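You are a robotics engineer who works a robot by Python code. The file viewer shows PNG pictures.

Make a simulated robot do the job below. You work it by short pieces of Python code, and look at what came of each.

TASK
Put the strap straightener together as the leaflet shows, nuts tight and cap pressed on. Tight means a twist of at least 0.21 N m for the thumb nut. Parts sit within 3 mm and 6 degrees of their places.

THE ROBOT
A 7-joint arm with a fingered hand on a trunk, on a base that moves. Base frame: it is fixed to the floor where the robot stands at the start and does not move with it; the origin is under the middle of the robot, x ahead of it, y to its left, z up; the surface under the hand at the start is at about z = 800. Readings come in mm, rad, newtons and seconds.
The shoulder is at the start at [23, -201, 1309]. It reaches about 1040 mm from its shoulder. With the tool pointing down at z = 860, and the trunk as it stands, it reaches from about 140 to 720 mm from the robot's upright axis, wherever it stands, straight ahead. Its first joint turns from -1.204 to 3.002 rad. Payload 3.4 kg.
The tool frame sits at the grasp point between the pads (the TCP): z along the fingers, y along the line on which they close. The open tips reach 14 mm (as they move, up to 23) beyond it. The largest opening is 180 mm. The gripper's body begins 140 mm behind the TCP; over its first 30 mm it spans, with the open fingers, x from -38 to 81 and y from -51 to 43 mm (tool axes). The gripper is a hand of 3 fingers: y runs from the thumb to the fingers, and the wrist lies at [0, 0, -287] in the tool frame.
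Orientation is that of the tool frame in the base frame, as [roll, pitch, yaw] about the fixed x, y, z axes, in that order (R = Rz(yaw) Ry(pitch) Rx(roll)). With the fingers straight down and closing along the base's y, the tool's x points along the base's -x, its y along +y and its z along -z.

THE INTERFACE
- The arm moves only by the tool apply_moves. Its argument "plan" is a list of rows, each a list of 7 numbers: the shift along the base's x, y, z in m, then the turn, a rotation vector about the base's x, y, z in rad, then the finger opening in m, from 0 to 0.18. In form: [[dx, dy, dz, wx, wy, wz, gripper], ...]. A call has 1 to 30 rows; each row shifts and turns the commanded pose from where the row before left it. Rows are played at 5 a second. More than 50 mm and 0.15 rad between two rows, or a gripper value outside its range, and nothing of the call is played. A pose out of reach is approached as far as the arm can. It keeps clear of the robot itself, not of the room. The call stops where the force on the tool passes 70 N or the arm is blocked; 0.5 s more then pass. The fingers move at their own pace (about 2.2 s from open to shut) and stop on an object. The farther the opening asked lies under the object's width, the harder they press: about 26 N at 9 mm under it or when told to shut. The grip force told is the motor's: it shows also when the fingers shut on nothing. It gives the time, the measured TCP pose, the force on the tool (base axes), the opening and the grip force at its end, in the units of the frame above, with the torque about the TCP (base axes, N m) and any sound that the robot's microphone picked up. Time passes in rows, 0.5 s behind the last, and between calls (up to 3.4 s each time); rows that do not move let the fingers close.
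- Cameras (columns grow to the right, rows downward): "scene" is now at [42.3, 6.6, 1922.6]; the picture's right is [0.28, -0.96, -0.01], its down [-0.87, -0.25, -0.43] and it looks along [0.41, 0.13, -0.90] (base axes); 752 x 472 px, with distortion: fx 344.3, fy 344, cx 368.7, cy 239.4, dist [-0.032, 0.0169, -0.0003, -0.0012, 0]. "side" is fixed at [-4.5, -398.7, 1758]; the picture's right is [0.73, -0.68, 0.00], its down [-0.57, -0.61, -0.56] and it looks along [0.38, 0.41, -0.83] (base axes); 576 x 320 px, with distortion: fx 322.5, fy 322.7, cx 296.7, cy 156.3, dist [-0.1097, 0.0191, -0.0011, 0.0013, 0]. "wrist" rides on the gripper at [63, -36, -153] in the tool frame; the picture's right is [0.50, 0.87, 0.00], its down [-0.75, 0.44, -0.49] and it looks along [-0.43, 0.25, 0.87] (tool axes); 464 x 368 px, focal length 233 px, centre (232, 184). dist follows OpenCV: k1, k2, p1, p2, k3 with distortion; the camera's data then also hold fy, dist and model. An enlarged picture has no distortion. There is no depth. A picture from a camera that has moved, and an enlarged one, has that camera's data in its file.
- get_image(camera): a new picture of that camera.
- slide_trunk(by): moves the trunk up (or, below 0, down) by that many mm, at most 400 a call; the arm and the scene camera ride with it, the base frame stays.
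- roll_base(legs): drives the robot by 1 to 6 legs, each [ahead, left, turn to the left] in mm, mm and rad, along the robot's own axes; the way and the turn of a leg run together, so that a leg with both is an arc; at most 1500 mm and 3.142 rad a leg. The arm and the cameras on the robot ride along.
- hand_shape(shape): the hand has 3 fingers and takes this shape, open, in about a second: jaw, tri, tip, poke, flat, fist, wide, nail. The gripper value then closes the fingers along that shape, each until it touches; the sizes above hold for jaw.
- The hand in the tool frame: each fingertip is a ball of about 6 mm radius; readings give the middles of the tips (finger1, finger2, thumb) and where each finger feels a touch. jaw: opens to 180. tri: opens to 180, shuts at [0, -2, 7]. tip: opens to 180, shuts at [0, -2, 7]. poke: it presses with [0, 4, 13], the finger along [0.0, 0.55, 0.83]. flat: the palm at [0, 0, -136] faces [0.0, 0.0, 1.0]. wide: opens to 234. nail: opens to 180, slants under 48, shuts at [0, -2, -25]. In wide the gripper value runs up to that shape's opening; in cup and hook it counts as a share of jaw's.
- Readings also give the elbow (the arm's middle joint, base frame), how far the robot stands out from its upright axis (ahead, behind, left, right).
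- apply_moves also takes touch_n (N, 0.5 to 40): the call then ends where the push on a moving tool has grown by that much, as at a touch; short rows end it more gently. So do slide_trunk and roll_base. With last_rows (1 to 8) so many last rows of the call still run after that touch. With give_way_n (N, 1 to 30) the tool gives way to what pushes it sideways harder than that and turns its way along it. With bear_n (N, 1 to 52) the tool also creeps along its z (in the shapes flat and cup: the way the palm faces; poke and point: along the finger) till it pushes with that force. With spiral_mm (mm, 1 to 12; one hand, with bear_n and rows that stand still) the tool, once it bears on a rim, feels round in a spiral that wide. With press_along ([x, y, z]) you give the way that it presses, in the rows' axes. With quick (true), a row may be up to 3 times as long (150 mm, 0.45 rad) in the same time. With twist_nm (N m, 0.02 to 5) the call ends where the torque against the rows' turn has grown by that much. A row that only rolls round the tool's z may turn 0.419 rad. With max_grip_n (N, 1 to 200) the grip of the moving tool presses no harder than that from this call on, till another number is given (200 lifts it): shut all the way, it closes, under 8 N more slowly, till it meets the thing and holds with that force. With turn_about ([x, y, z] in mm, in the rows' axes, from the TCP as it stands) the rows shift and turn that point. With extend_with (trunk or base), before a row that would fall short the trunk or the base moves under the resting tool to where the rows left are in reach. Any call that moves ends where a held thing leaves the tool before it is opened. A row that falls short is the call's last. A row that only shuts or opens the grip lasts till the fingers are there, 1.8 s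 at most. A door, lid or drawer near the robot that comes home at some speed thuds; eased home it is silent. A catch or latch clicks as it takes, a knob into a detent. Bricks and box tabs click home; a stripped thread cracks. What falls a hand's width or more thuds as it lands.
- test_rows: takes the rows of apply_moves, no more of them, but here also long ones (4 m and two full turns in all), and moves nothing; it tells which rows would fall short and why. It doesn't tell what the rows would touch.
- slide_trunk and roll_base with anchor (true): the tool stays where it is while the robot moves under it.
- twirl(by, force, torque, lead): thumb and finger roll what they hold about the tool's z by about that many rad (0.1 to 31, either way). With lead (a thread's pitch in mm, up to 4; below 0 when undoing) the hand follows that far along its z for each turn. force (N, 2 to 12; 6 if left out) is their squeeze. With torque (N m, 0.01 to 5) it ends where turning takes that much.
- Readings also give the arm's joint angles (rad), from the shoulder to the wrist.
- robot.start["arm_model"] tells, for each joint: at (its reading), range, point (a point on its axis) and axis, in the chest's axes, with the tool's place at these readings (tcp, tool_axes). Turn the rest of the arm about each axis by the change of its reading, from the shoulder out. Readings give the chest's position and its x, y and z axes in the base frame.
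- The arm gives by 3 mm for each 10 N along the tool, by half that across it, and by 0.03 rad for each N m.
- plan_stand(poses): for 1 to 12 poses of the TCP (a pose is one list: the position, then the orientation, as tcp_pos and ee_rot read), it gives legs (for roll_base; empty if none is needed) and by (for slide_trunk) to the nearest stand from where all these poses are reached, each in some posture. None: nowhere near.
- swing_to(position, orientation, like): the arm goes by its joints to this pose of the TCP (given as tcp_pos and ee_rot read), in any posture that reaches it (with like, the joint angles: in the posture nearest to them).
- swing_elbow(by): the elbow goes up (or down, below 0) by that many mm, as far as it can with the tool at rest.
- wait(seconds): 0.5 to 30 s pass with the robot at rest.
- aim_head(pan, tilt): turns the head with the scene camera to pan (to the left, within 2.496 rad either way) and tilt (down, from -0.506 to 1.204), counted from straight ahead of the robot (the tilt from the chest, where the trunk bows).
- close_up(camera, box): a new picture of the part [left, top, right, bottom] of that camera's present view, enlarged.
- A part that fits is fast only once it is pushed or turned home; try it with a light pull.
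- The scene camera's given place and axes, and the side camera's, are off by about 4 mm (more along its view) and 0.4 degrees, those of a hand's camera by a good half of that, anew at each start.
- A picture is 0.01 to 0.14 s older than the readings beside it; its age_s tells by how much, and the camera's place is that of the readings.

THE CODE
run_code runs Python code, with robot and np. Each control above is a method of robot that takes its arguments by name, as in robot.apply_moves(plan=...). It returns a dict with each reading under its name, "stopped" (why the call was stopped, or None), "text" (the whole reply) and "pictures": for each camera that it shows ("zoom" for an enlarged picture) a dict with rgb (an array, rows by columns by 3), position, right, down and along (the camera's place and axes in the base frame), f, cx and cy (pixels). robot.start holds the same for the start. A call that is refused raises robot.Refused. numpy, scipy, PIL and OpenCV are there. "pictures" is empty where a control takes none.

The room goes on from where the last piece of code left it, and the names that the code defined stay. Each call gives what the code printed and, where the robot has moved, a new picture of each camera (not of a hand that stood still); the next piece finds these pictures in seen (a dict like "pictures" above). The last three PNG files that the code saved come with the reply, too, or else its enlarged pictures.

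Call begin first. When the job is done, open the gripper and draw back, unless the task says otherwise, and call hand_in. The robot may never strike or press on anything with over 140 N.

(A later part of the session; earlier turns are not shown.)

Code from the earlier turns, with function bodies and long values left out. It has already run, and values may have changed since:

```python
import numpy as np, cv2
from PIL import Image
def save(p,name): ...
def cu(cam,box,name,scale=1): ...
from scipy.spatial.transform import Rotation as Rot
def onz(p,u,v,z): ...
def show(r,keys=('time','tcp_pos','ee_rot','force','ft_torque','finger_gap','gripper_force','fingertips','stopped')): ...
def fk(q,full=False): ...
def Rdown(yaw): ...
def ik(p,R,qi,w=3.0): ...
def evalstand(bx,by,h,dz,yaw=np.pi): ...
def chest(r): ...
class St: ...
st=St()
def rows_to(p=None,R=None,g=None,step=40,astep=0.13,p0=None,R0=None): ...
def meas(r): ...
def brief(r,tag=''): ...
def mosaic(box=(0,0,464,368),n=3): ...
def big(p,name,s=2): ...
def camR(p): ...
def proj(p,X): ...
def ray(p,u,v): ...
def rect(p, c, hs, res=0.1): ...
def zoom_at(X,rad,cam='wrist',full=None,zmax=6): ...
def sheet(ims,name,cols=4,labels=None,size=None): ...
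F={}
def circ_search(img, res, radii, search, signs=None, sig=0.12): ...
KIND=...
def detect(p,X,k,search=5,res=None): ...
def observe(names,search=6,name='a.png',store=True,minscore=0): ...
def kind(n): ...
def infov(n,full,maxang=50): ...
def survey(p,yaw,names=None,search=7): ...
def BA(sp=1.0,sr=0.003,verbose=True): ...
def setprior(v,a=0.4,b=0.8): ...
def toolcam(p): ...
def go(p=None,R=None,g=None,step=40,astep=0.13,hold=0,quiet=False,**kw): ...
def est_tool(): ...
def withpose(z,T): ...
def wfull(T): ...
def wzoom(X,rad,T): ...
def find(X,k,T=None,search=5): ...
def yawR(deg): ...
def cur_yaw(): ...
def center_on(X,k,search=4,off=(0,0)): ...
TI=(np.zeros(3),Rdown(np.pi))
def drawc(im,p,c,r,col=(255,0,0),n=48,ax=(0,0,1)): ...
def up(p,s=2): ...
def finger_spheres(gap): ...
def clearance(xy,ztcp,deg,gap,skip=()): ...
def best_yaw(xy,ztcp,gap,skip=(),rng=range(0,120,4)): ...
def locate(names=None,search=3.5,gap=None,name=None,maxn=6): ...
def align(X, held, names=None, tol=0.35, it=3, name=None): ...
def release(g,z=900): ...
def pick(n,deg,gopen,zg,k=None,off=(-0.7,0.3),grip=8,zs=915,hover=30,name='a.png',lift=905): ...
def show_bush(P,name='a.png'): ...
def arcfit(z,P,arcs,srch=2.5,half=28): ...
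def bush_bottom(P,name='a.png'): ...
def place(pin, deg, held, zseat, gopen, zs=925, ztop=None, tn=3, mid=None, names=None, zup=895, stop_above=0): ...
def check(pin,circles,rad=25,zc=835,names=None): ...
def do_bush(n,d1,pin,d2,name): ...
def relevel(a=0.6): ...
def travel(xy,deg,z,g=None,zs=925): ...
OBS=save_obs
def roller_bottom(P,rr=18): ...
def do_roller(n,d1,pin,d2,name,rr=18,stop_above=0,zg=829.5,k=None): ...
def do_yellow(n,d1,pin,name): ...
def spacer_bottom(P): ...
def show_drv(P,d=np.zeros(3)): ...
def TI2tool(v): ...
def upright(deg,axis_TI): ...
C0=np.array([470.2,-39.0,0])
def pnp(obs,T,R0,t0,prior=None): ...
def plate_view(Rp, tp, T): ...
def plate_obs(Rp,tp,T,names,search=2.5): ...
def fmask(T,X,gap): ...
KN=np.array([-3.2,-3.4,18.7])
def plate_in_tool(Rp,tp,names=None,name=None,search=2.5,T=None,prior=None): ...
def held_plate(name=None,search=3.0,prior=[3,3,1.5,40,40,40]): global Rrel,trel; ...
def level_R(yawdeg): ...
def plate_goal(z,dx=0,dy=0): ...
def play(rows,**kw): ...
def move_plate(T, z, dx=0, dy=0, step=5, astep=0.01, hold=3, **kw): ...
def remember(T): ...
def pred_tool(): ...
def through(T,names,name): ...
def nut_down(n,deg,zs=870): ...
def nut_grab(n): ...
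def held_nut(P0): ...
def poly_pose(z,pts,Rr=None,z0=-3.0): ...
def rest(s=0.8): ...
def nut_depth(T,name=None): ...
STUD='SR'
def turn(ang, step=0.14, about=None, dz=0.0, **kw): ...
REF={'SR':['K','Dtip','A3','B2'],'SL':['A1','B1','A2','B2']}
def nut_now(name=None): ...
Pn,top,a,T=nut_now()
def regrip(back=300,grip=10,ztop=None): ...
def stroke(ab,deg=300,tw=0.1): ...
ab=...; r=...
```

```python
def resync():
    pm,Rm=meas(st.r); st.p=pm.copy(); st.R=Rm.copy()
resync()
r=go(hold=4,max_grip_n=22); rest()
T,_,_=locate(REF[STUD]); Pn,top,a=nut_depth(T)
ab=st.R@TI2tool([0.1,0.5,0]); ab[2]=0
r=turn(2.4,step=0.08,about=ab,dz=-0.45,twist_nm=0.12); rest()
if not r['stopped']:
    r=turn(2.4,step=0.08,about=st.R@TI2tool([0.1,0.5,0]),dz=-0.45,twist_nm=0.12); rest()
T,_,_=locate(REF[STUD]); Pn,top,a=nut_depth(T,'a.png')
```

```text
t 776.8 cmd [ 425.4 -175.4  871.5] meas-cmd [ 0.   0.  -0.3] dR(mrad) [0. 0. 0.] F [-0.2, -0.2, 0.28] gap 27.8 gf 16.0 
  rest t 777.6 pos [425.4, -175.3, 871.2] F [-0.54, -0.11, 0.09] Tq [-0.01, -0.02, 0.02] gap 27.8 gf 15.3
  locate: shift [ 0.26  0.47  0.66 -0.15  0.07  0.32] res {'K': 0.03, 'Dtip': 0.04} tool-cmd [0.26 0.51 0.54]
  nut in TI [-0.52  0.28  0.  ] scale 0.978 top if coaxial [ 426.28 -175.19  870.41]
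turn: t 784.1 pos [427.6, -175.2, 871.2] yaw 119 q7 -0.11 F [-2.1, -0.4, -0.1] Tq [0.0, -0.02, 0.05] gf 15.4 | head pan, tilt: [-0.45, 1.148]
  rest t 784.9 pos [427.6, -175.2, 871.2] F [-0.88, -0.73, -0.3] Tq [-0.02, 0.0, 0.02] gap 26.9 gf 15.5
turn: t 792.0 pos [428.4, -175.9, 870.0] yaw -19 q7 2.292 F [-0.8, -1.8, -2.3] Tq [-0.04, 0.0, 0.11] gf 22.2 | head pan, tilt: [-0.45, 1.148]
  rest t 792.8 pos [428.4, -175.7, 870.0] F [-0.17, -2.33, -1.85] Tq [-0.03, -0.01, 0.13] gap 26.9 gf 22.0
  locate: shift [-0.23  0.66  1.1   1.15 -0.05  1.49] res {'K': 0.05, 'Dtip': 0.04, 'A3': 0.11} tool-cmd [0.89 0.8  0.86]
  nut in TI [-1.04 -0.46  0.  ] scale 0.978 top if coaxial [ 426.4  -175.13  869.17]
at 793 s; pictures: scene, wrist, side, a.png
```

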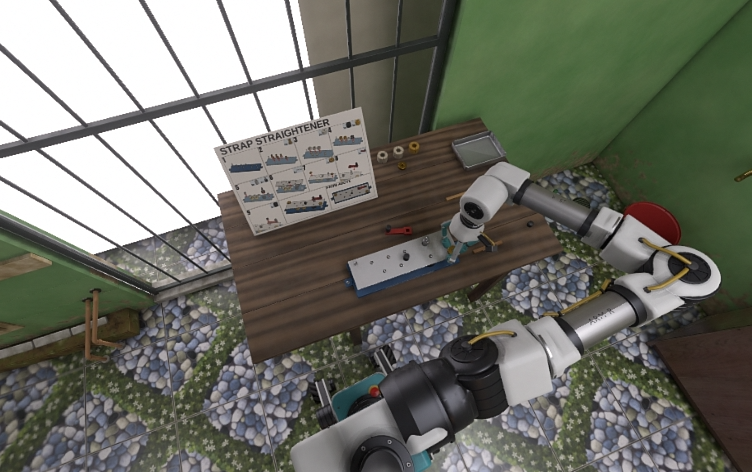

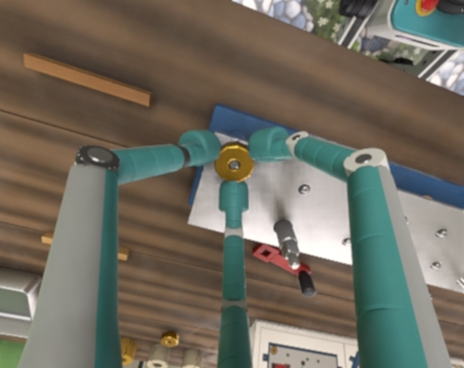

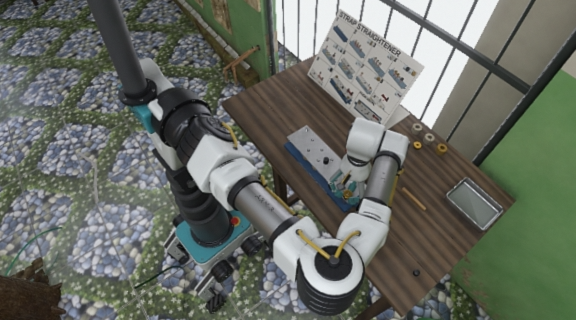

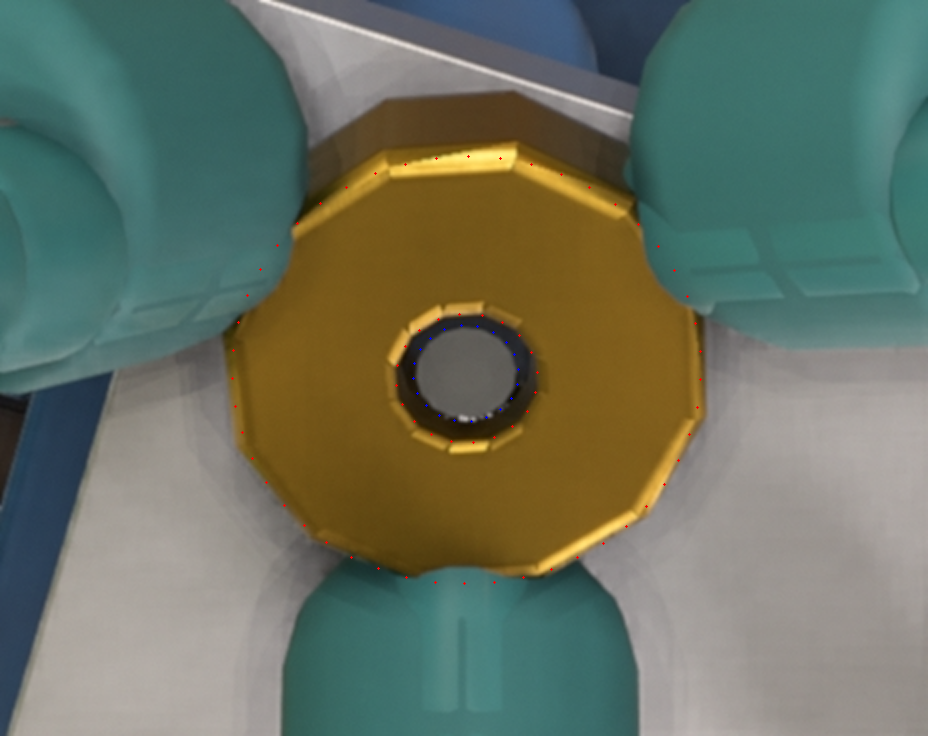

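```python
def regrip2(deg,grip=26,dzt=0.5,ztop=None):
    go(g=0.038,hold=3,quiet=True); resync()
    y=cur_yaw()
    go(st.p+[0,0,1.0],yawR((y+deg)/2),astep=0.145,quiet=True); go(R=yawR(deg),astep=0.145,hold=2,quiet=True)
    for i in range(4):
        T,_,_=locate(REF[STUD]); Pn,top,a=nut_depth(T)
        e=np.r_[F[STUD][:2],(ztop or top[2])+dzt]-(T[0]+T[1]@TI2tool([0.2,0.3,0])); print('  err',e)
        if (np.linalg.norm(e[:2])<0.55 and abs(e[2])<0.6) or i==3: break
        go(st.p+np.clip(e*0.8,-2.5,2.5),hold=1,quiet=True)
    go(g=0.0,hold=3,max_grip_n=6,quiet=True); r=go(hold=10,max_grip_n=grip); print(r.get('touch'))
    T,_,_=locate(REF[STUD]); Pn,top,a=nut_depth(T,'a.png')
    return np.r_[F[STUD][:2]-T[0][:2],0],top
ab,top=regrip2(-19+3+270,ztop=869.3)
def tq(n=5):
    v=[robot.wait(seconds=0.5) for _ in range(n)]; st.r=v[-1]
    t=np.array([x['ft_torque'] for x in v]); print('  Tz',t[:,2],'mean %.3f'%t[:,2].mean(),'F',v[-1].get('mean force'),'gf',v[-1]['gripper_force']); return t[:,2].mean()
tq()
```

```text
locate: shift [-0.4  -0.87  1.24  0.49  0.14 -0.16] res {'K': 0.06, 'Dtip': 0.06} tool-cmd [-0.32 -0.59  1.88]
  nut in TI [-1.92 -0.09  0.  ] scale 0.966 top if coaxial [ 426.4  -175.15  869.52]
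  err [ 0.79  0.12 -4.38]
  locate: shift [ 0.38 -0.38  1.52  0.79  0.07 -0.52] res {'K': 0.06, 'Dtip': 0.08} tool-cmd [ 0.61 -0.06  2.08]
  nut in TI [ 0.02 -0.82  0.  ] scale 0.982 top if coaxial [ 426.4  -175.15  869.66]
  err [-0.77 -0.51 -2.08]
  locate: shift [ 0.45 -0.3   1.74  0.08  0.17  0.24] res {'K': 0.07, 'Dtip': 0.08} tool-cmd [ 1.01 -0.34  2.57]
  nut in TI [-0.3  -0.64  0.  ] scale 0.988 top if coaxial [ 426.35 -175.16  869.4 ]
  err [-0.55  0.18 -0.91]
  locate: shift [ 0.06 -0.4   1.49  0.15  0.14  0.2 ] res {'K': 0.06, 'Dtip': 0.06} tool-cmd [ 0.47 -0.97  1.97]
  nut in TI [-0.53  0.5   0.  ] scale 0.997 top if coaxial [ 426.37 -175.16  869.41]
  err [0.43 0.66 0.42]
 t 808.3 cmd [ 425.28 -174.57  867.41] meas-cmd [ 0.02 -1.23  0.19] dR(mrad) [ 6.08  3.02 -4.53] F [-1.21, -0.15, 0.07] gap 27.3 gf 26.1 
[[13.5, 7.6, 5.7], [-12.4, 8.6, 6.8], [0.1, -13.8, 5.9]]
  locate: shift [ 0.1  -0.51  1.23 -0.11  0.13  0.36] res {'K': 0.06, 'Dtip': 0.06} tool-cmd [ 0.11 -1.    1.31]
  nut in TI [-0.39  0.99  0.  ] scale 1.003 top if coaxial [ 426.35 -175.16  869.42]
  Tz [0.03 0.02 0.08 0.03 0.08] mean 0.048 F [-1.16, 0.26, -0.31] gf 25.7
at 811 s; pictures: scene, wrist, side, a.png
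```

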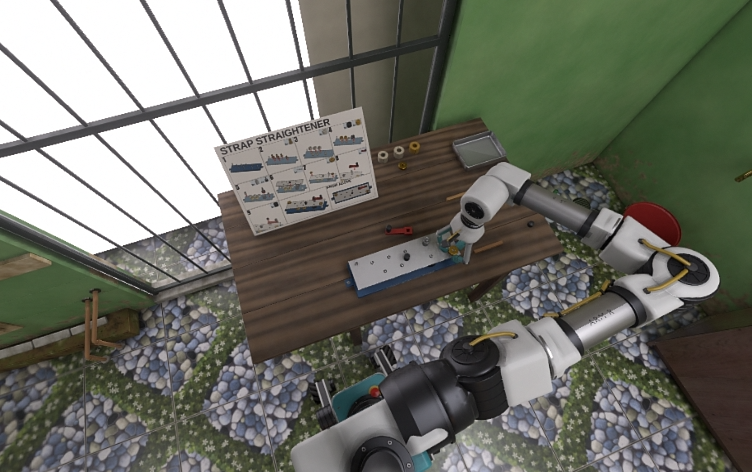

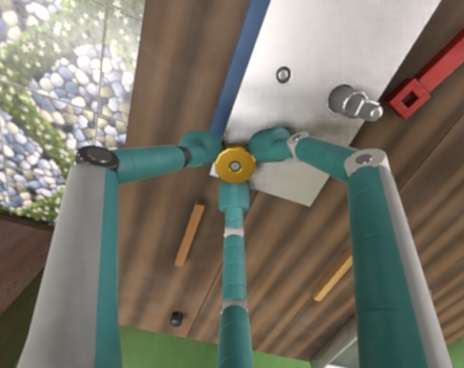

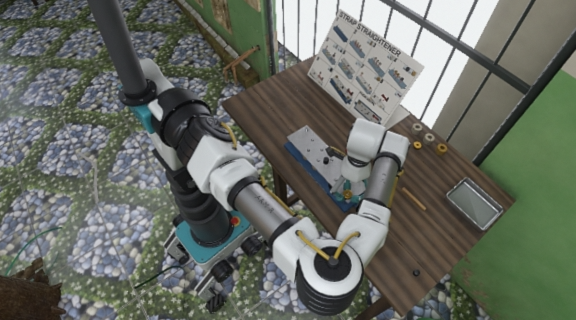

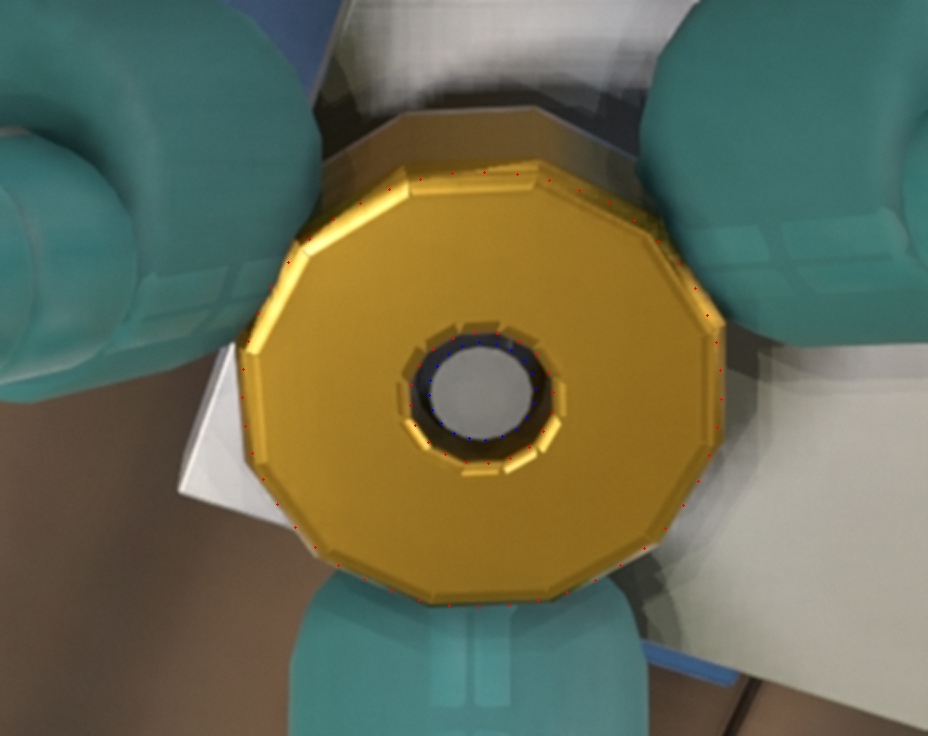

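```python
def nut_angle(T=None):
    # direction of the nut's flats (deg, mod 30) in the hand and in the base frame
    Pn,sc,s,im,z=find(np.array([0,0.5,0.]),([14.25,4.3],[0,0]),TI,4)
    im=rect(z,Pn,17,0.07).astype(np.float32).mean(-1); im=cv2.GaussianBlur(im,(0,0),1.2)
    gx=cv2.Sobel(im,cv2.CV_32F,1,0); gy=cv2.Sobel(im,cv2.CV_32F,0,1)
    n=im.shape[0]; a=(np.arange(n)+0.5)*0.07-17; X,Y=-a[:,None]+0*a[None],-a[None,:]+0*a[:,None]; rr=np.hypot(X,Y); ph=np.arctan2(Y,X)
    free=np.ones_like(rr,bool)
    for f in (30,150,270): free&=np.abs((np.degrees(ph)-f+180)%360-180)>28
    m=(rr>12.6)&(rr<15)&free
    g=np.arctan2(-gx,-gy)[m]; w=(gx**2+gy**2)[m]; w=np.minimum(w,np.percentile(w,95))
    ang=np.degrees(np.angle((w*np.exp(12j*g)).sum()))/12
    y=np.degrees(np.arctan2(meas(st.r)[1][1,0],meas(st.r)[1][0,0]))-180
    return ang,(ang+y)%30
print(nut_angle())
abt=st.R.T@ab
for i in range(12):
    r=turn(0.1,step=0.025,about=st.R@abt)
    t=tq(4); print('   step',i,'nut angle in hand %.1f, in base %.1f'%nut_angle())
    if t>0.27 or r['stopped']: break
T,_,_=locate(REF[STUD]); Pn,top,a=nut_depth(T,'a.png'); print(st.r['text'])
```

```text
(np.float32(2.875242), np.float64(16.844093346247064))
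turn: t 812.1 pos [425.3, -175.7, 867.7] yaw 248 q7 -2.356 F [-1.2, -1.3, 0.0] Tq [-0.04, -0.01, 0.17] gf 26.1 | head pan, tilt: [-0.45, 1.148]
  Tz [0.13 0.1  0.12 0.13] mean 0.120 F [-1.36, -0.4, 0.37] gf 25.5
   step 0 nut angle in hand 3.8, in base 12.1
turn: t 816.1 pos [425.5, -175.5, 867.8] yaw 243 q7 -2.26 F [-0.8, -1.4, -0.4] Tq [-0.02, 0.01, 0.08] gf 26.0 | head pan, tilt: [-0.45, 1.148]
  Tz [0.12 0.11 0.09 0.08] mean 0.100 F [1.1, -1.25, -2.49] gf 26.5
   step 1 nut angle in hand 3.1, in base 5.8
turn: t 819.4 pos [425.4, -175.7, 868.1] yaw 237 q7 -2.154 F [-0.3, -1.7, -3.8] Tq [-0.01, -0.01, 0.18] gf 26.3 | head pan, tilt: [-0.45, 1.148]
  Tz [0.15 0.14 0.16 0.16] mean 0.153 F [-0.3, -0.26, -3.06] gf 26.2
   step 2 nut angle in hand 4.6, in base 1.5
turn: t 822.6 pos [426.3, -175.9, 869.1] yaw 231 q7 -2.053 F [1.1, -3.2, -2.9] Tq [-0.07, -0.04, 0.15] gf 26.4 | head pan, tilt: [-0.45, 1.148]
  Tz [0.19 0.14 0.21 0.18] mean 0.180 F [0.78, -2.61, -2.36] gf 26.0
   step 3 nut angle in hand 5.1, in base 26.3
turn: t 825.8 pos [426.4, -175.9, 869.1] yaw 225 q7 -1.96 F [1.7, -1.4, -0.9] Tq [0.0, 0.03, 0.19] gf 26.7 | head pan, tilt: [-0.45, 1.148]
  Tz [0.18 0.25 0.21 0.22] mean 0.215 F [1.4, -2.15, -0.6] gf 25.9
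   step 4 nut angle in hand 5.2, in base 20.8
turn: t 829.0 pos [426.3, -175.8, 869.1] yaw 220 q7 -1.864 F [0.4, -3.7, -0.2] Tq [0.03, -0.02, 0.21] gf 26.1 | head pan, tilt: [-0.45, 1.148]
  Tz [0.2  0.23 0.21 0.22] mean 0.215 F [0.16, -3.63, -0.46] gf 25.8
   step 5 nut angle in hand 6.2, in base 16.2
turn: t 832.2 pos [426.3, -175.8, 869.0] yaw 214 q7 -1.756 F [0.9, -3.1, -0.2] Tq [0.02, -0.01, 0.24] gf 26.0 | head pan, tilt: [-0.45, 1.148]
  Tz [0.23 0.22 0.23 0.26] mean 0.235 F [0.9, -3.67, -0.05] gf 25.7
   step 6 nut angle in hand 6.6, in base 10.7
turn: t 835.4 pos [426.4, -174.8, 868.9] yaw 208 q7 -1.663 F [0.6, -4.4, 0.0] Tq [0.02, 0.02, 0.23] gf 25.9 | head pan, tilt: [-0.45, 1.148]
  Tz [0.27 0.27 0.28 0.29] mean 0.278 F [0.8, -3.49, 0.03] gf 26.3
   step 7 nut angle in hand 6.7, in base 5.4
  locate: shift [-0.25 -0.73  1.37  0.09  0.55  0.3 ] res {'K': 0.08, 'Dtip': 0.07} tool-cmd [ 0.2  -1.17  1.96]
  nut in TI [-0.54  0.8   0.  ] scale 1.000 top if coaxial [ 426.43 -175.16  869.77]
time: 837.4
tcp_pos: [426.4, -174.8, 868.9]
ee_rot: [-3.137, 0.0, 0.501]
force: [0.8, -4.2, -0.6]
mean force: [0.8, -3.49, 0.03]
ft_torque: [0.0, 0.02, 0.29]
finger_gap: 25.9
gripper_force: 26.3
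shape: tip
fingertips: [[15.9, 9.7, 6.3], [-15.1, 8.8, 5.6], [0.8, -17.2, 5.3]]
touch: [[13.2, 8.7, 5.5], [-12.9, 6.9, 6.6], [0.2, -14.0, 6.9]]
joint angles: [0.812, 1.756, -0.888, 2.117, -1.532, 1.374, -1.662]
elbow: [119.7, -337.7, 1225.4]
trunk travel left (down, up): [-290.0, 253.0]
robot x, y, heading: [86.9, 244.8, 0.004]
stands out: [412.0, 270.0, 251.0, 665.0]
chest position: [115.1, 236.7, 1182.5]
chest axes: [[0.9964, 0.0039, -0.0844], [-0.0033, 1.0, 0.0076], [0.0845, -0.0073, 0.9964]]
head pan, tilt: [-0.45, 1.148]
at 837 s; pictures: scene, wrist, side, a.png
```

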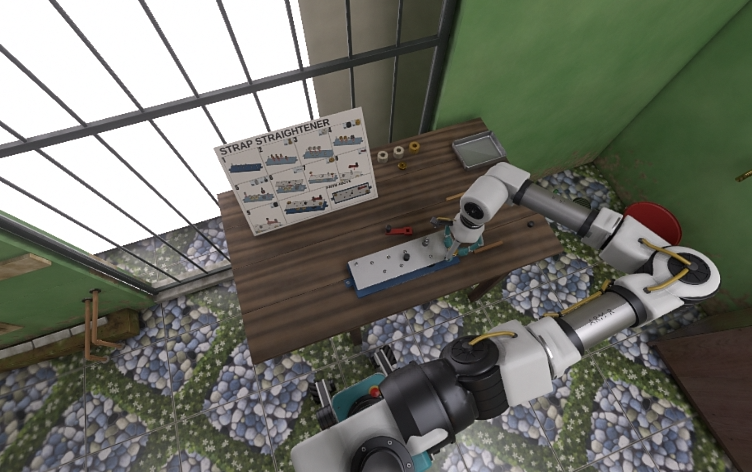

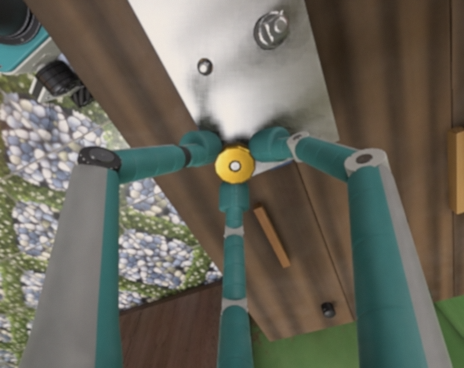

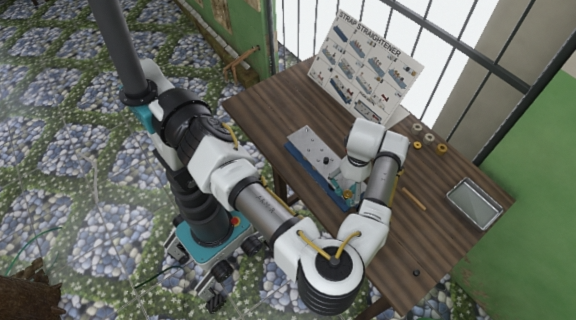

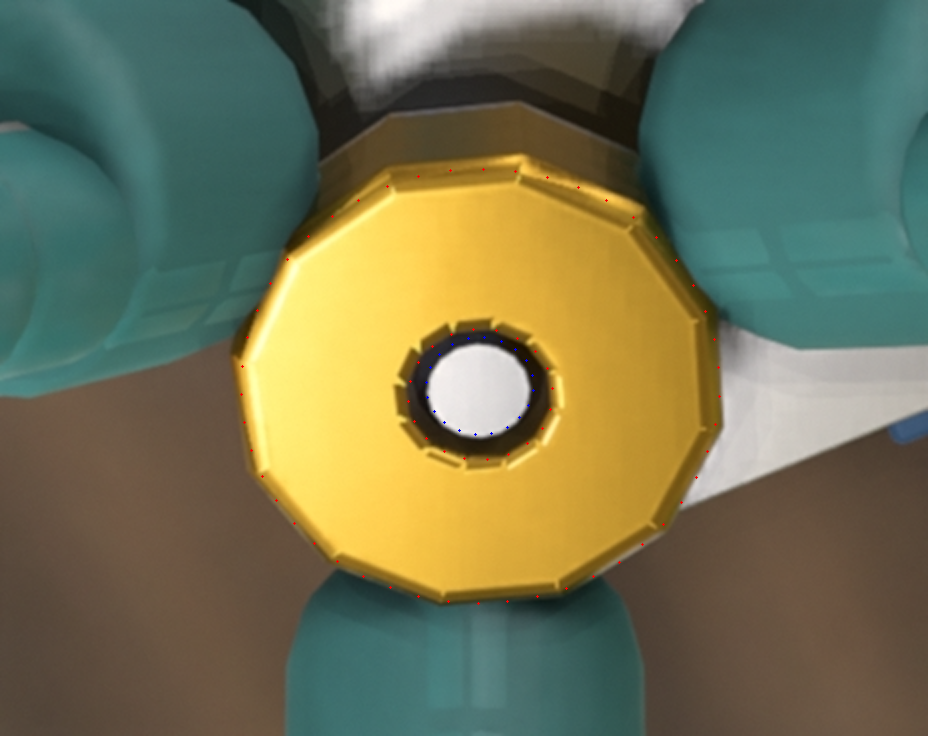

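```python
go(st.p+[0.1,-0.6,0],hold=1,quiet=True)
for i in range(4):
    r=turn(0.1,step=0.025,about=st.R@abt)
    t=tq(6); print('   step',i,'nut angle in hand %.1f, in base %.1f'%nut_angle())
    if t>0.305 or r['stopped']: break
print([l for l in r['text'].split('\n') if 'sound' in l])
turn(-0.06,step=0.02,about=st.R@abt); tq(3)
go(g=0.040,hold=4); resync(); print('released: in hand %.1f, in base %.1f'%nut_angle())
go([st.p[0],st.p[1],925],step=10,hold=1)
```

```text
turn: t 839.2 pos [426.5, -175.1, 868.8] yaw 202 q7 -1.571 F [-0.7, -1.4, -0.5] Tq [-0.04, 0.0, 0.28] gf 26.0 | head pan, tilt: [-0.45, 1.148]
  Tz [0.29 0.31 0.25 0.27 0.29 0.3 ] mean 0.285 F [-0.98, -0.7, -0.49] gf 26.1
   step 0 nut angle in hand 6.7, in base 29.9
turn: t 843.4 pos [426.6, -175.2, 868.8] yaw 197 q7 -1.466 F [-1.7, -0.1, -0.7] Tq [0.0, 0.02, 0.28] gf 26.0 | head pan, tilt: [-0.45, 1.148]
  Tz [0.32 0.31 0.32 0.29 0.32 0.32] mean 0.313 F [-2.38, 0.17, -0.14] gf 25.8
   step 1 nut angle in hand 7.4, in base 24.7
[]
turn: t 847.5 pos [426.9, -175.2, 868.8] yaw 200 q7 -1.52 F [-0.3, 0.5, -0.2] Tq [0.01, 0.01, 0.23] gf 26.0 | head pan, tilt: [-0.45, 1.148]
  Tz [0.2  0.19 0.27] mean 0.220 F [-1.62, 0.03, -0.15] gf 26.1
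 t 851.7 cmd [ 425.45 -174.17  867.41] meas-cmd [ 2.15 -0.43  1.29] dR(mrad) [ 5.6   0.97 -5.54] F [-0.36, -0.1, -0.75] gap 39.5 gf 0.1 
released: in hand 5.4, in base 25.2
 t 853.4 cmd [ 427.6 -174.6  925. ] meas-cmd [-2.7  0.9 -0.7] dR(mrad) [0. 0. 0.] F [1.0, 0.2, 0.7] gap 39.5 gf 0.1
at 853 s; pictures: scene, wrist, side, 1445_zoom.png, 1453_zoom.png, 1459_zoom.png
```

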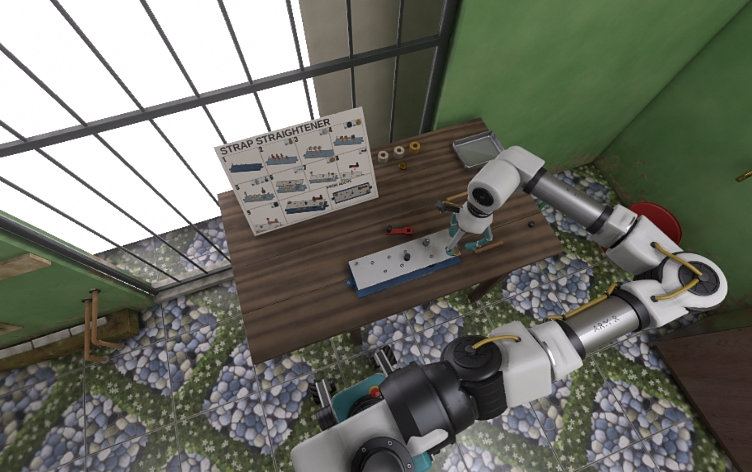

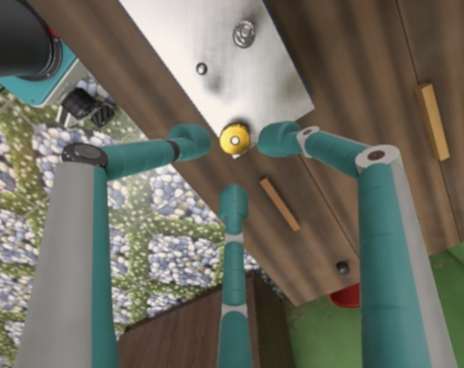

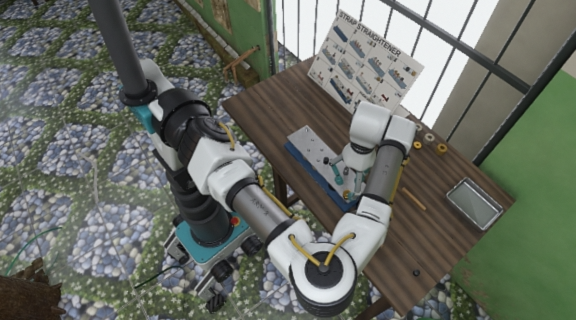

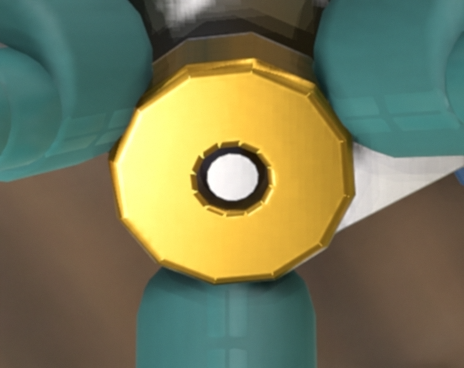

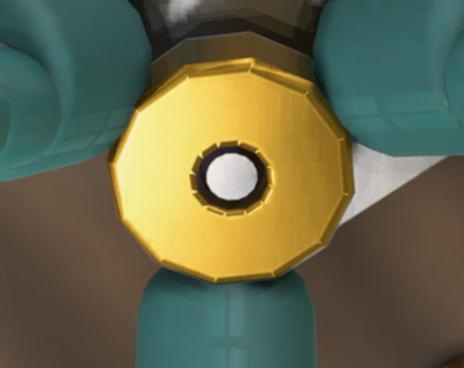

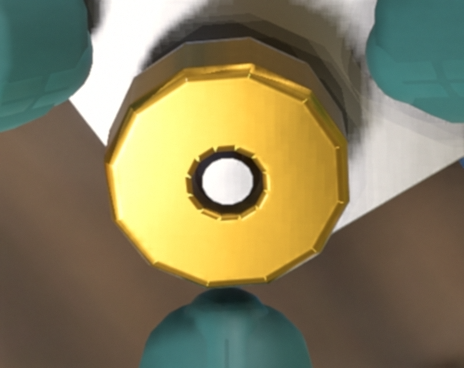

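```python
st.p=np.array([425.5,-174.2,924.6])
rows,_,_,_=rows_to([790,-203,925],yawR(30),step=5000,astep=7)
print(robot.test_rows(plan=rows+[[0,0,-0.115,0,0,0,0.046]])['text'])
go([600,-220,925],yawR(110),quiet=True)
travel([785,-205],30,885,g=0.046,zs=925)
T1=est_tool(); W=robot.get_image(camera='wrist')['pictures']['wrist']; WA=withpose(W,T1); print(st.r['joint angles'])
z=wzoom(np.array([810,-205,815.]),75,T1); big(z,'a.png',2); zR=z
big(zoom_at(np.array([810,-205,815.]),75,'scene'),'c.png',1.2)
```

```text
every row is in reach
fingertips at the last pose, as now bent (base frame): [[764.0, -204.0, 804.0], [804.0, -181.0, 803.0], [804.0, -226.0, 803.0]]
 t 860.4 cmd [ 785. -205.  885.] meas-cmd [-0.5 -0.2 -0.3] dR(mrad) [0.46 8.36 4.98] F [0.39, 0.16, -0.19] gap 46.3 gf 0.2 
[1.386, 0.74, -0.827, 0.749, -2.129, 1.785, 0.918]
at 860 s; pictures: scene, wrist, side, a.png, c.png
```

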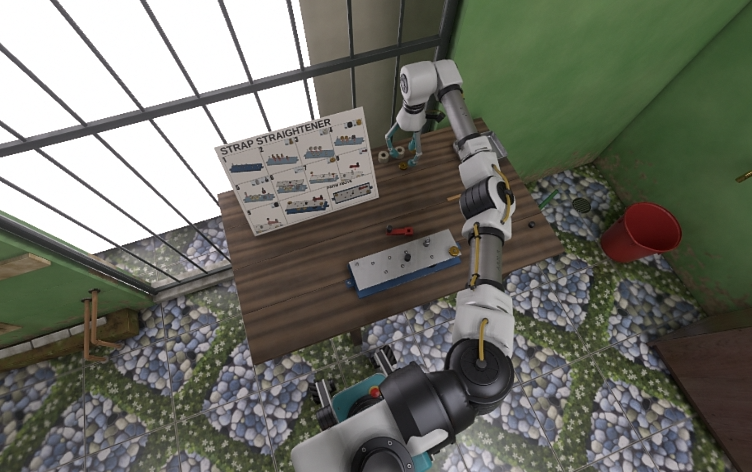

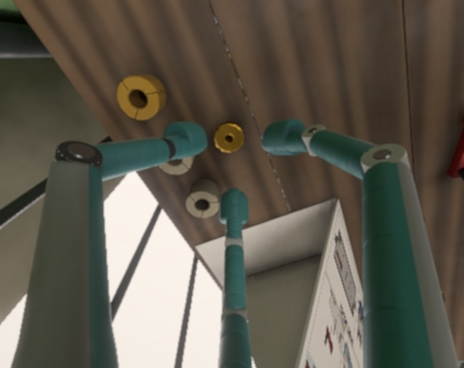

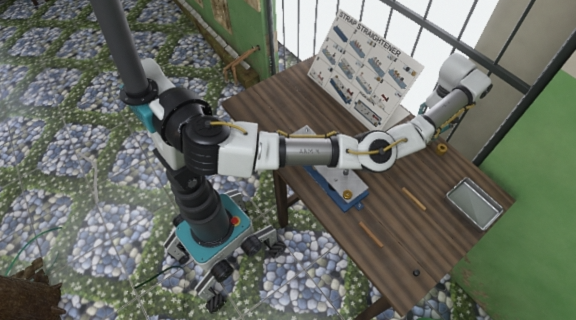

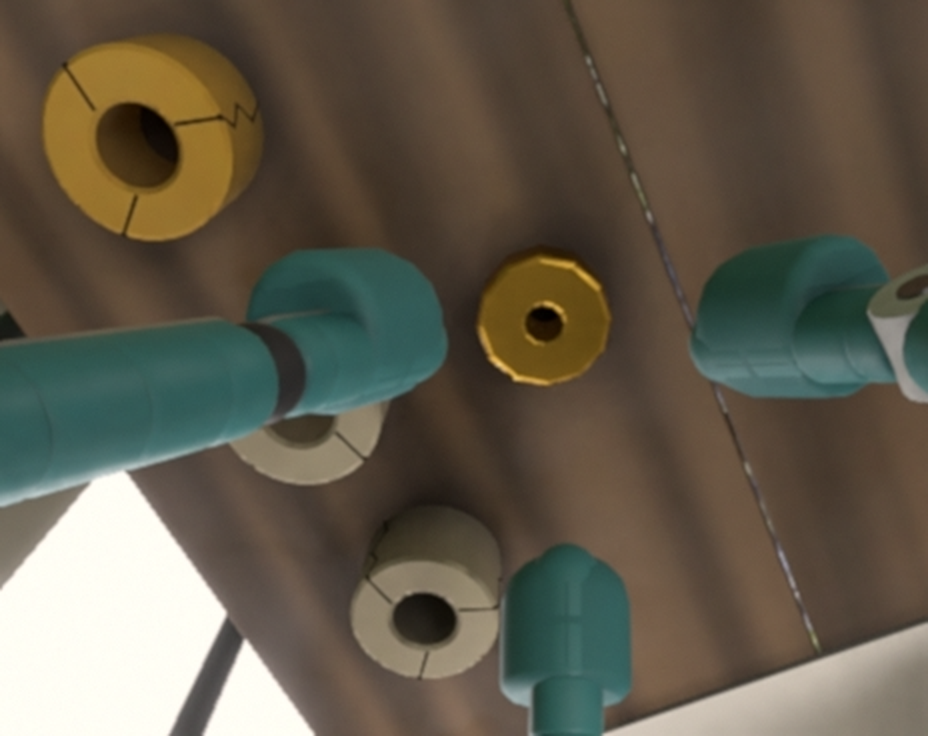

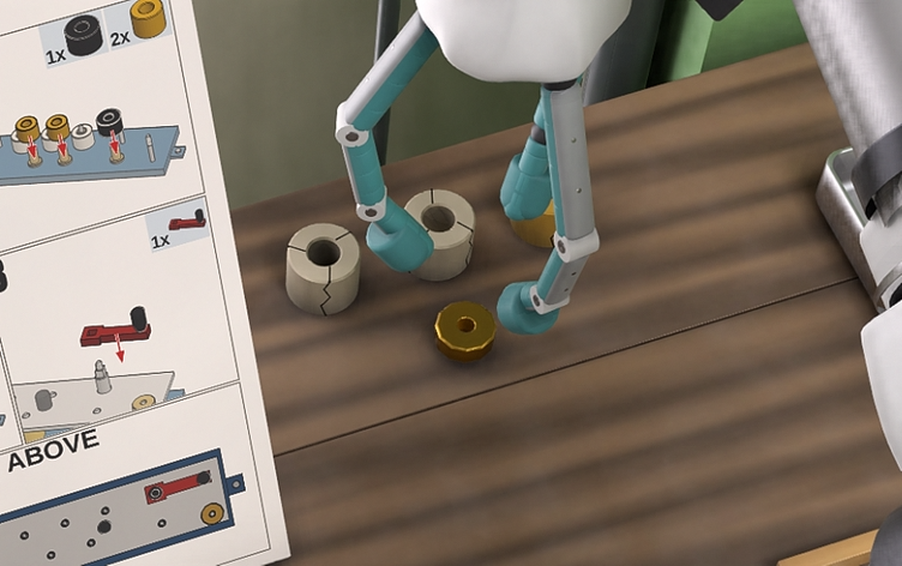

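```python
print(st.r['elbow'])
for n,(u,v) in dict(cy=(138,146),cw1=(303,412),cw2=(424,619)).items():
    F[n]=onz(zR,u/2,v/2,830); OBS[n]=[(18,834)]; print(n,F[n])
KIND['nut']=([14.25,4.3],[0,0])
F['n1']=onz(zR,544/2,323/2,816); print(F['n1'])
P,sc,s,im,z=find(F['n1'],'nut',T1,4); print(P,sc,s); F['n1']=P
c=[onz(zR,u/2,v/2,816)-P for u,v in [(610,322),(547,386),(479,320),(545,254)]]; print([round(float(np.degrees(np.arctan2(x[1],x[0]))%30),1) for x in c])
Image.fromarray(rect(z,P,18,0.05)).save('a.png')
for g in (38,42,46):
    L=best_yaw(F['n1'],815,g); print(g,[round(x[0][0]) for x in L])
```

```text
[429.4, -192.3, 1121.1]
cy [ 835.87 -277.    830.  ]
cw1 [ 841.18 -217.87  830.  ]
cw2 [ 847.94 -160.34  830.  ]
[ 789.04 -205.45  816.  ]
[ 789.2  -205.22  816.  ] 0.991 6.641568397552279
[2.4, 2.9, 26.4, 29.2]
38 [6, 5, 5, 5, 6, 7, 8, 10, 8, 5, 2, 0, -3, -6, -8, -10, -12, -14, -15, -15, -15, -14, -13, -11, -8, -6, -3, -1, 2, 5]
42 [4, 3, 3, 3, 4, 5, 7, 9, 8, 5, 2, -1, -3, -6, -9, -11, -14, -16, -17, -17, -17, -16, -14, -12, -9, -7, -4, -1, 2, 5]
46 [2, 1, 1, 1, 2, 4, 5, 7, 8, 5, 2, -1, -4, -7, -10, -12, -15, -17, -19, -19, -19, -17, -15, -13, -10, -7, -4, -1, 2, 3]
at 860 s; pictures: a.png
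```

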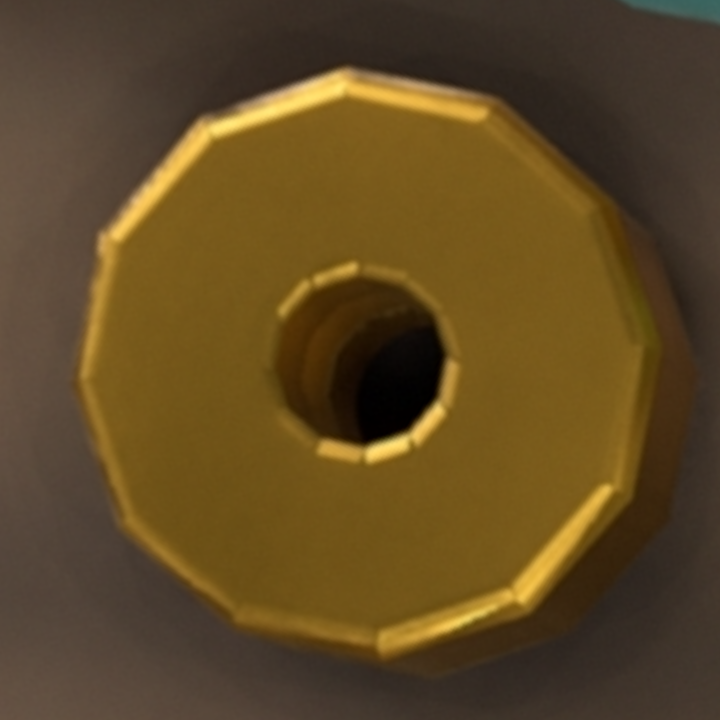

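```python
relevel(); go([F['n1'][0],F['n1'][1],860],yawR(18),g=0.039,step=10,hold=3)
d,e,im,z=center_on(F['n1'],'nut',5,(-0.3,0.5))
go(st.p+d,quiet=True); go([st.p[0],st.p[1],835],step=5,touch_n=2.5,hold=2)
d,e,im,z=center_on(F['n1'],'nut',4,(-0.3,0.5))
go(st.p+d,quiet=True); r=go([st.p[0],st.p[1],817],step=2.5,touch_n=2.5,hold=2)
d,e,im,z=center_on(F['n1'],'nut',4,(-0.3,0.5))
if np.linalg.norm(d)>0.6: go(st.p+d,hold=1); d,e,im,z=center_on(F['n1'],'nut',4,(-0.3,0.5))
P0=np.array([-e[0],e[1],-e[2]]); print(nut_angle())
big(wzoom(np.array([0,0,-6.]),55,TI),'a.png',2)
```

```text
t 861.7 cmd [ 789.2  -205.22  860.  ] meas-cmd [ 0.9  -1.08 -0.1 ] dR(mrad) [0.58 3.35 6.43] F [0.12, 0.38, 0.04] gap 38.8 gf 0.0 
  part in tool [-0.18  1.05 43.96] scale 0.991 score 7.0
 t 863.8 cmd [ 788.92 -204.73  835.  ] meas-cmd [-0.52 -0.57 -0.8 ] dR(mrad) [0.58 3.35 6.43] F [-0.27, -0.05, 0.12] gap 38.8 gf 0.0 
  part in tool [-0.68 -0.19 18.68] scale 0.988 score 6.2
 t 867.1 cmd [ 789.49 -205.27  817.  ] meas-cmd [ 1.41 -1.43  0.1 ] dR(mrad) [0.58 3.35 6.43] F [-0.14, -0.18, -0.27] gap 38.8 gf 0.0 
  part in tool [0.73 1.49 1.04] scale 0.988 score 6.7
 t 867.9 cmd [ 788.2  -204.65  817.  ] meas-cmd [ 1.4  -0.45 -0.3 ] dR(mrad) [0.58 3.35 6.43] F [0.3, 0.4, -0.7] gap 38.8 gf 0.1 
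  part in tool [-0.6   0.2   0.88] scale 0.991 score 6.8
(np.float32(0.5730945), np.float64(18.941700480785016))
at 868 s; pictures: scene, wrist, side, a.png
```

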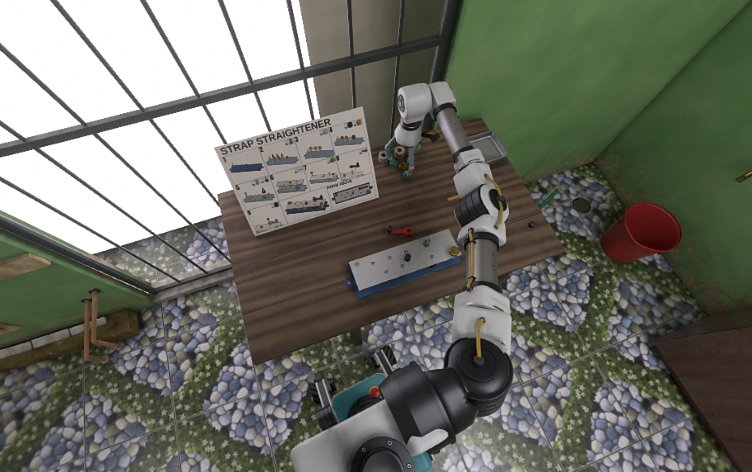

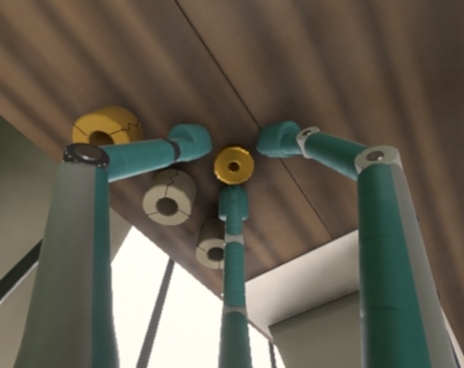

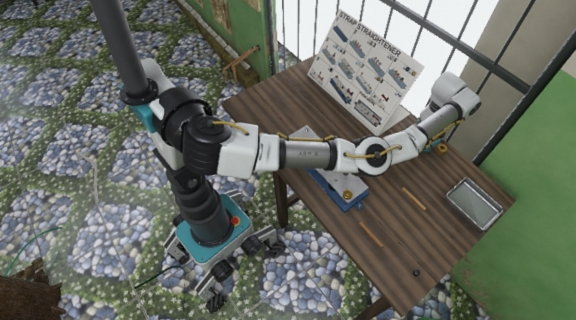

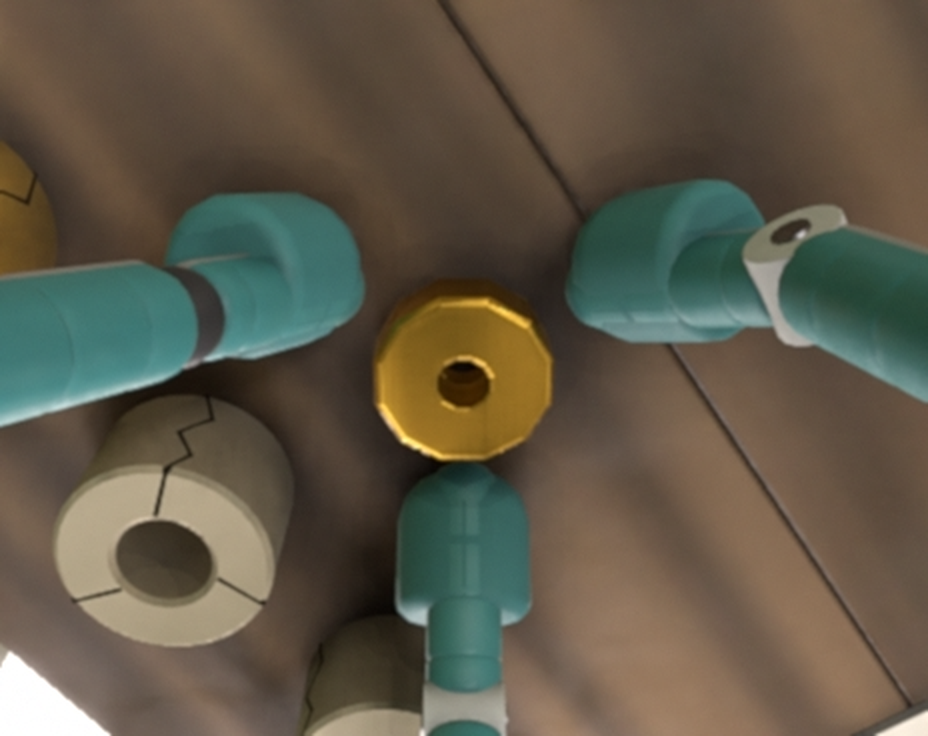

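```python
r=go(g=0.0,hold=3,max_grip_n=5); r=go(hold=3,max_grip_n=10); print(r.get('touch'))
go(st.p+[0,0,10],step=4,quiet=True); go([st.p[0],st.p[1],935],step=15,hold=2)
P,sc,s,im,_=find(P0,'nut',TI,4); print('held',P,sc,s)
OBS={n:[(3,857.2)] for n in ('A1','A2','A3','B1','B2','K')}; OBS['D']=[(8,877),(6,900.3)]; F['knob']=np.r_[C0[:2]+KN[:2],873]; OBS['knob']=[(9,874)]; OBS['SR']=[(15,869.5)]
print([round(x[0][0]) for x in best_yaw(F['SL'],870,38)])
go([570,-190,935],step=30,quiet=True)
travel([540,0],150,935,zs=935)
travel(F['SL'],286,892,zs=935)
print(st.r['joint angles'],[l for l in st.r['text'].split('\n') if 'allow' in l])
STUD='SL'
P,sc,s,im,_=find(P,'nut',TI,4); print('held',P,sc,s); Hn=P-[0,0,15]
T,e=align(F['SL'],Hn,['A1','B1','A2','B2','A3'],tol=0.45,it=3,name='b.png')
```

```text
t 869.2 cmd [ 788.2  -204.65  817.  ] meas-cmd [ 1.4  -0.35 -0.4 ] dR(mrad) [0.58 3.35 6.43] F [-0.02, -0.52, 0.24] gap 24.2 gf 3.2 
 t 870.1 cmd [ 788.2  -204.65  817.  ] meas-cmd [ 1.4  -0.35 -0.5 ] dR(mrad) [0.58 3.35 6.43] F [0.14, 0.28, -0.16] gap 24.3 gf 7.1 
[[12.1, 8.1, 7.4], [-13.9, 8.9, 7.1], [0.4, -13.4, 7.4]]
 t 873.2 cmd [ 788.2  -204.65  935.  ] meas-cmd [ 0.3  -1.35  0.2 ] dR(mrad) [0.58 3.35 6.43] F [0.49, 0.11, -0.59] gap 24.4 gf 7.1 
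held [ 0.2   1.35 -0.88] 0.991 5.714602890928219
[7, 9, 11, 13, 15, 17, 20, 22, 24, 26, 28, 26, 24, 22, 19, 17, 15, 13, 11, 9, 7, 5, 4, 3, 3, 2, 3, 3, 4, 6]
 t 881.1 cmd [540.   0. 935.] meas-cmd [ 0.2 -1.3  0.4] dR(mrad) [ 2.14  6.85 -5.4 ] F [-0.1, 0.0, -0.61] gap 23.5 gf 7.8 
 t 886.9 cmd [514.06  97.24 892.  ] meas-cmd [ 0.54  0.36 -1.  ] dR(mrad) [ 2.86  4.55 -2.04] F [0.17, 0.08, -0.49] gap 23.8 gf 7.0 
[1.436, 0.888, -1.286, 2.056, -1.641, 1.735, -2.274] ["joints allow a turn about the tool's z of: [5.236, -0.698]"]
held [-0.    1.21 -0.88] 1.0 6.578081177136275
  locate: shift [-0.74 -0.54  0.29 -0.18  0.13 -0.24] res {'A2': 0.01} tool-cmd [-0.53 -0.39 -0.11]
  error [-0.58  0.02 -7.28]
  locate: shift [ 0.12 -0.69  0.54 -0.3   0.03  0.1 ] res {'A2': 0.01} tool-cmd [-0.12 -0.51  0.62]
  error [-0.41  0.12 -8.02]
at 887 s; pictures: scene, wrist, side, b.png
```

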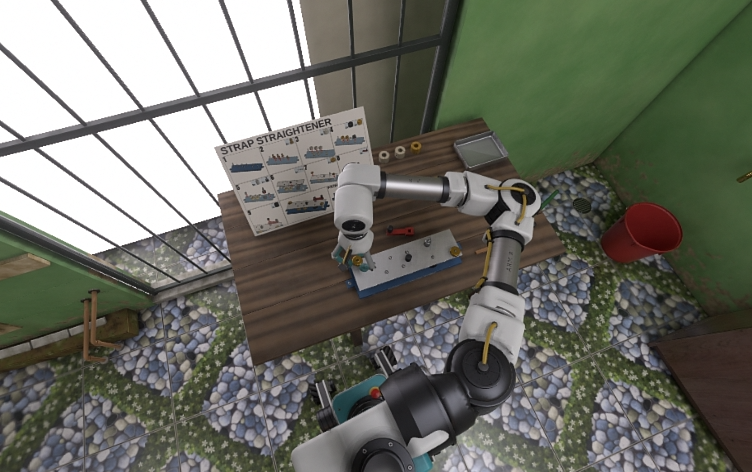

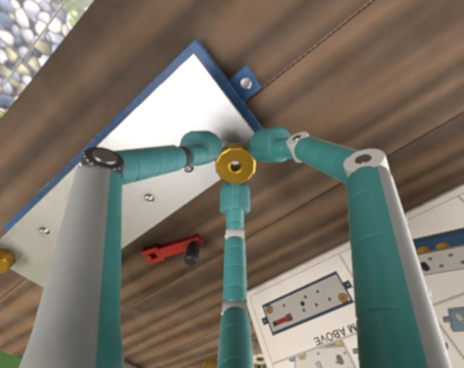

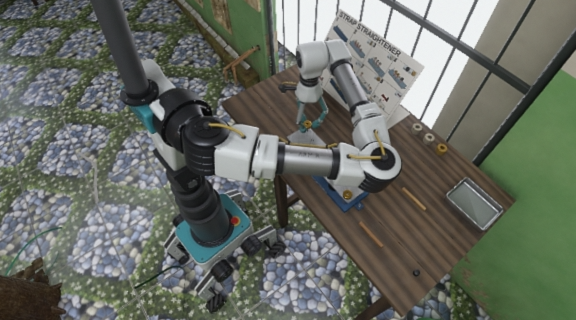

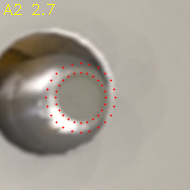

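```python
REF['SL']=['A1','B1','A2','B2','A3']
relevel(); go([st.p[0],st.p[1],887],yawR(250),hold=3)
P,sc,s,im,_=find(P,'nut',TI,4); print('held',P,sc,s); Hn=P-[0,0,15]
T,e=align(F['SL'],Hn,REF['SL'],tol=0.45,it=4,name='b.png')
r=go([st.p[0],st.p[1],869],step=0.6,touch_n=3.5); rest()
T,_,_=locate(REF['SL']); print('tool',T[0]); Pn,top,a=nut_depth(T,'a.png')
```

```text
t 889.1 cmd [513.48  97.26 887.  ] meas-cmd [-0.58  0.24  1.3 ] dR(mrad) [3.7  1.42 4.27] F [-0.14, 0.06, -0.43] gap 23.4 gf 6.6 
held [ 0.17  1.13 -0.88] 0.997 6.601850708937262
  locate: shift [-0.25 -0.82 -0.55  0.01 -0.89  0.96] res {'A1': 0.2, 'B1': 0.11, 'A2': 0.03, 'B2': 0.07, 'A3': 0.04} tool-cmd [-0.48 -0.72 -0.03]
  error [ 0.05  1.2  -2.37]
  locate: shift [-0.38 -0.58 -0.58  0.1  -0.76 -0.54] res {'A1': 0.14, 'B1': 0.13, 'A2': 0.04, 'B2': 0.02, 'A3': 0.02} tool-cmd [-0.48 -0.32 -0.46]
  error [-0.01 -0.4  -1.93]
 t 895.4 cmd [513.54  98.46 875.  ] meas-cmd [-0.34  0.54  0.  ] dR(mrad) [3.36 0.49 9.27] F [-0.2, 0.8, 0.8] gap 25.0 gf 10.0 STOP:stopped in row 26: the force on the tool changed by as much as was asked; the commanded pose now lies on the row's line, as far along as the tool got
  rest t 896.2 pos [513.2, 98.7, 875.2] F [-0.48, 0.94, 0.93] Tq [0.02, -0.05, 0.04] gap 24.6 gf 7.0
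  locate: shift [-0.71 -0.61 -0.46 -0.38 -0.26  0.85] res {'A1': 0.21, 'B1': 0.13, 'A2': 0.14, 'B2': 0.05} tool-cmd [-0.85 -0.51 -0.38]
tool [512.69  97.94 874.62]
  nut in TI [-0.55  1.06  0.  ] scale 0.997 top if coaxial [514.07  97.24 872.72]
at 896 s; pictures: scene, wrist, side, b.png, a.png
```

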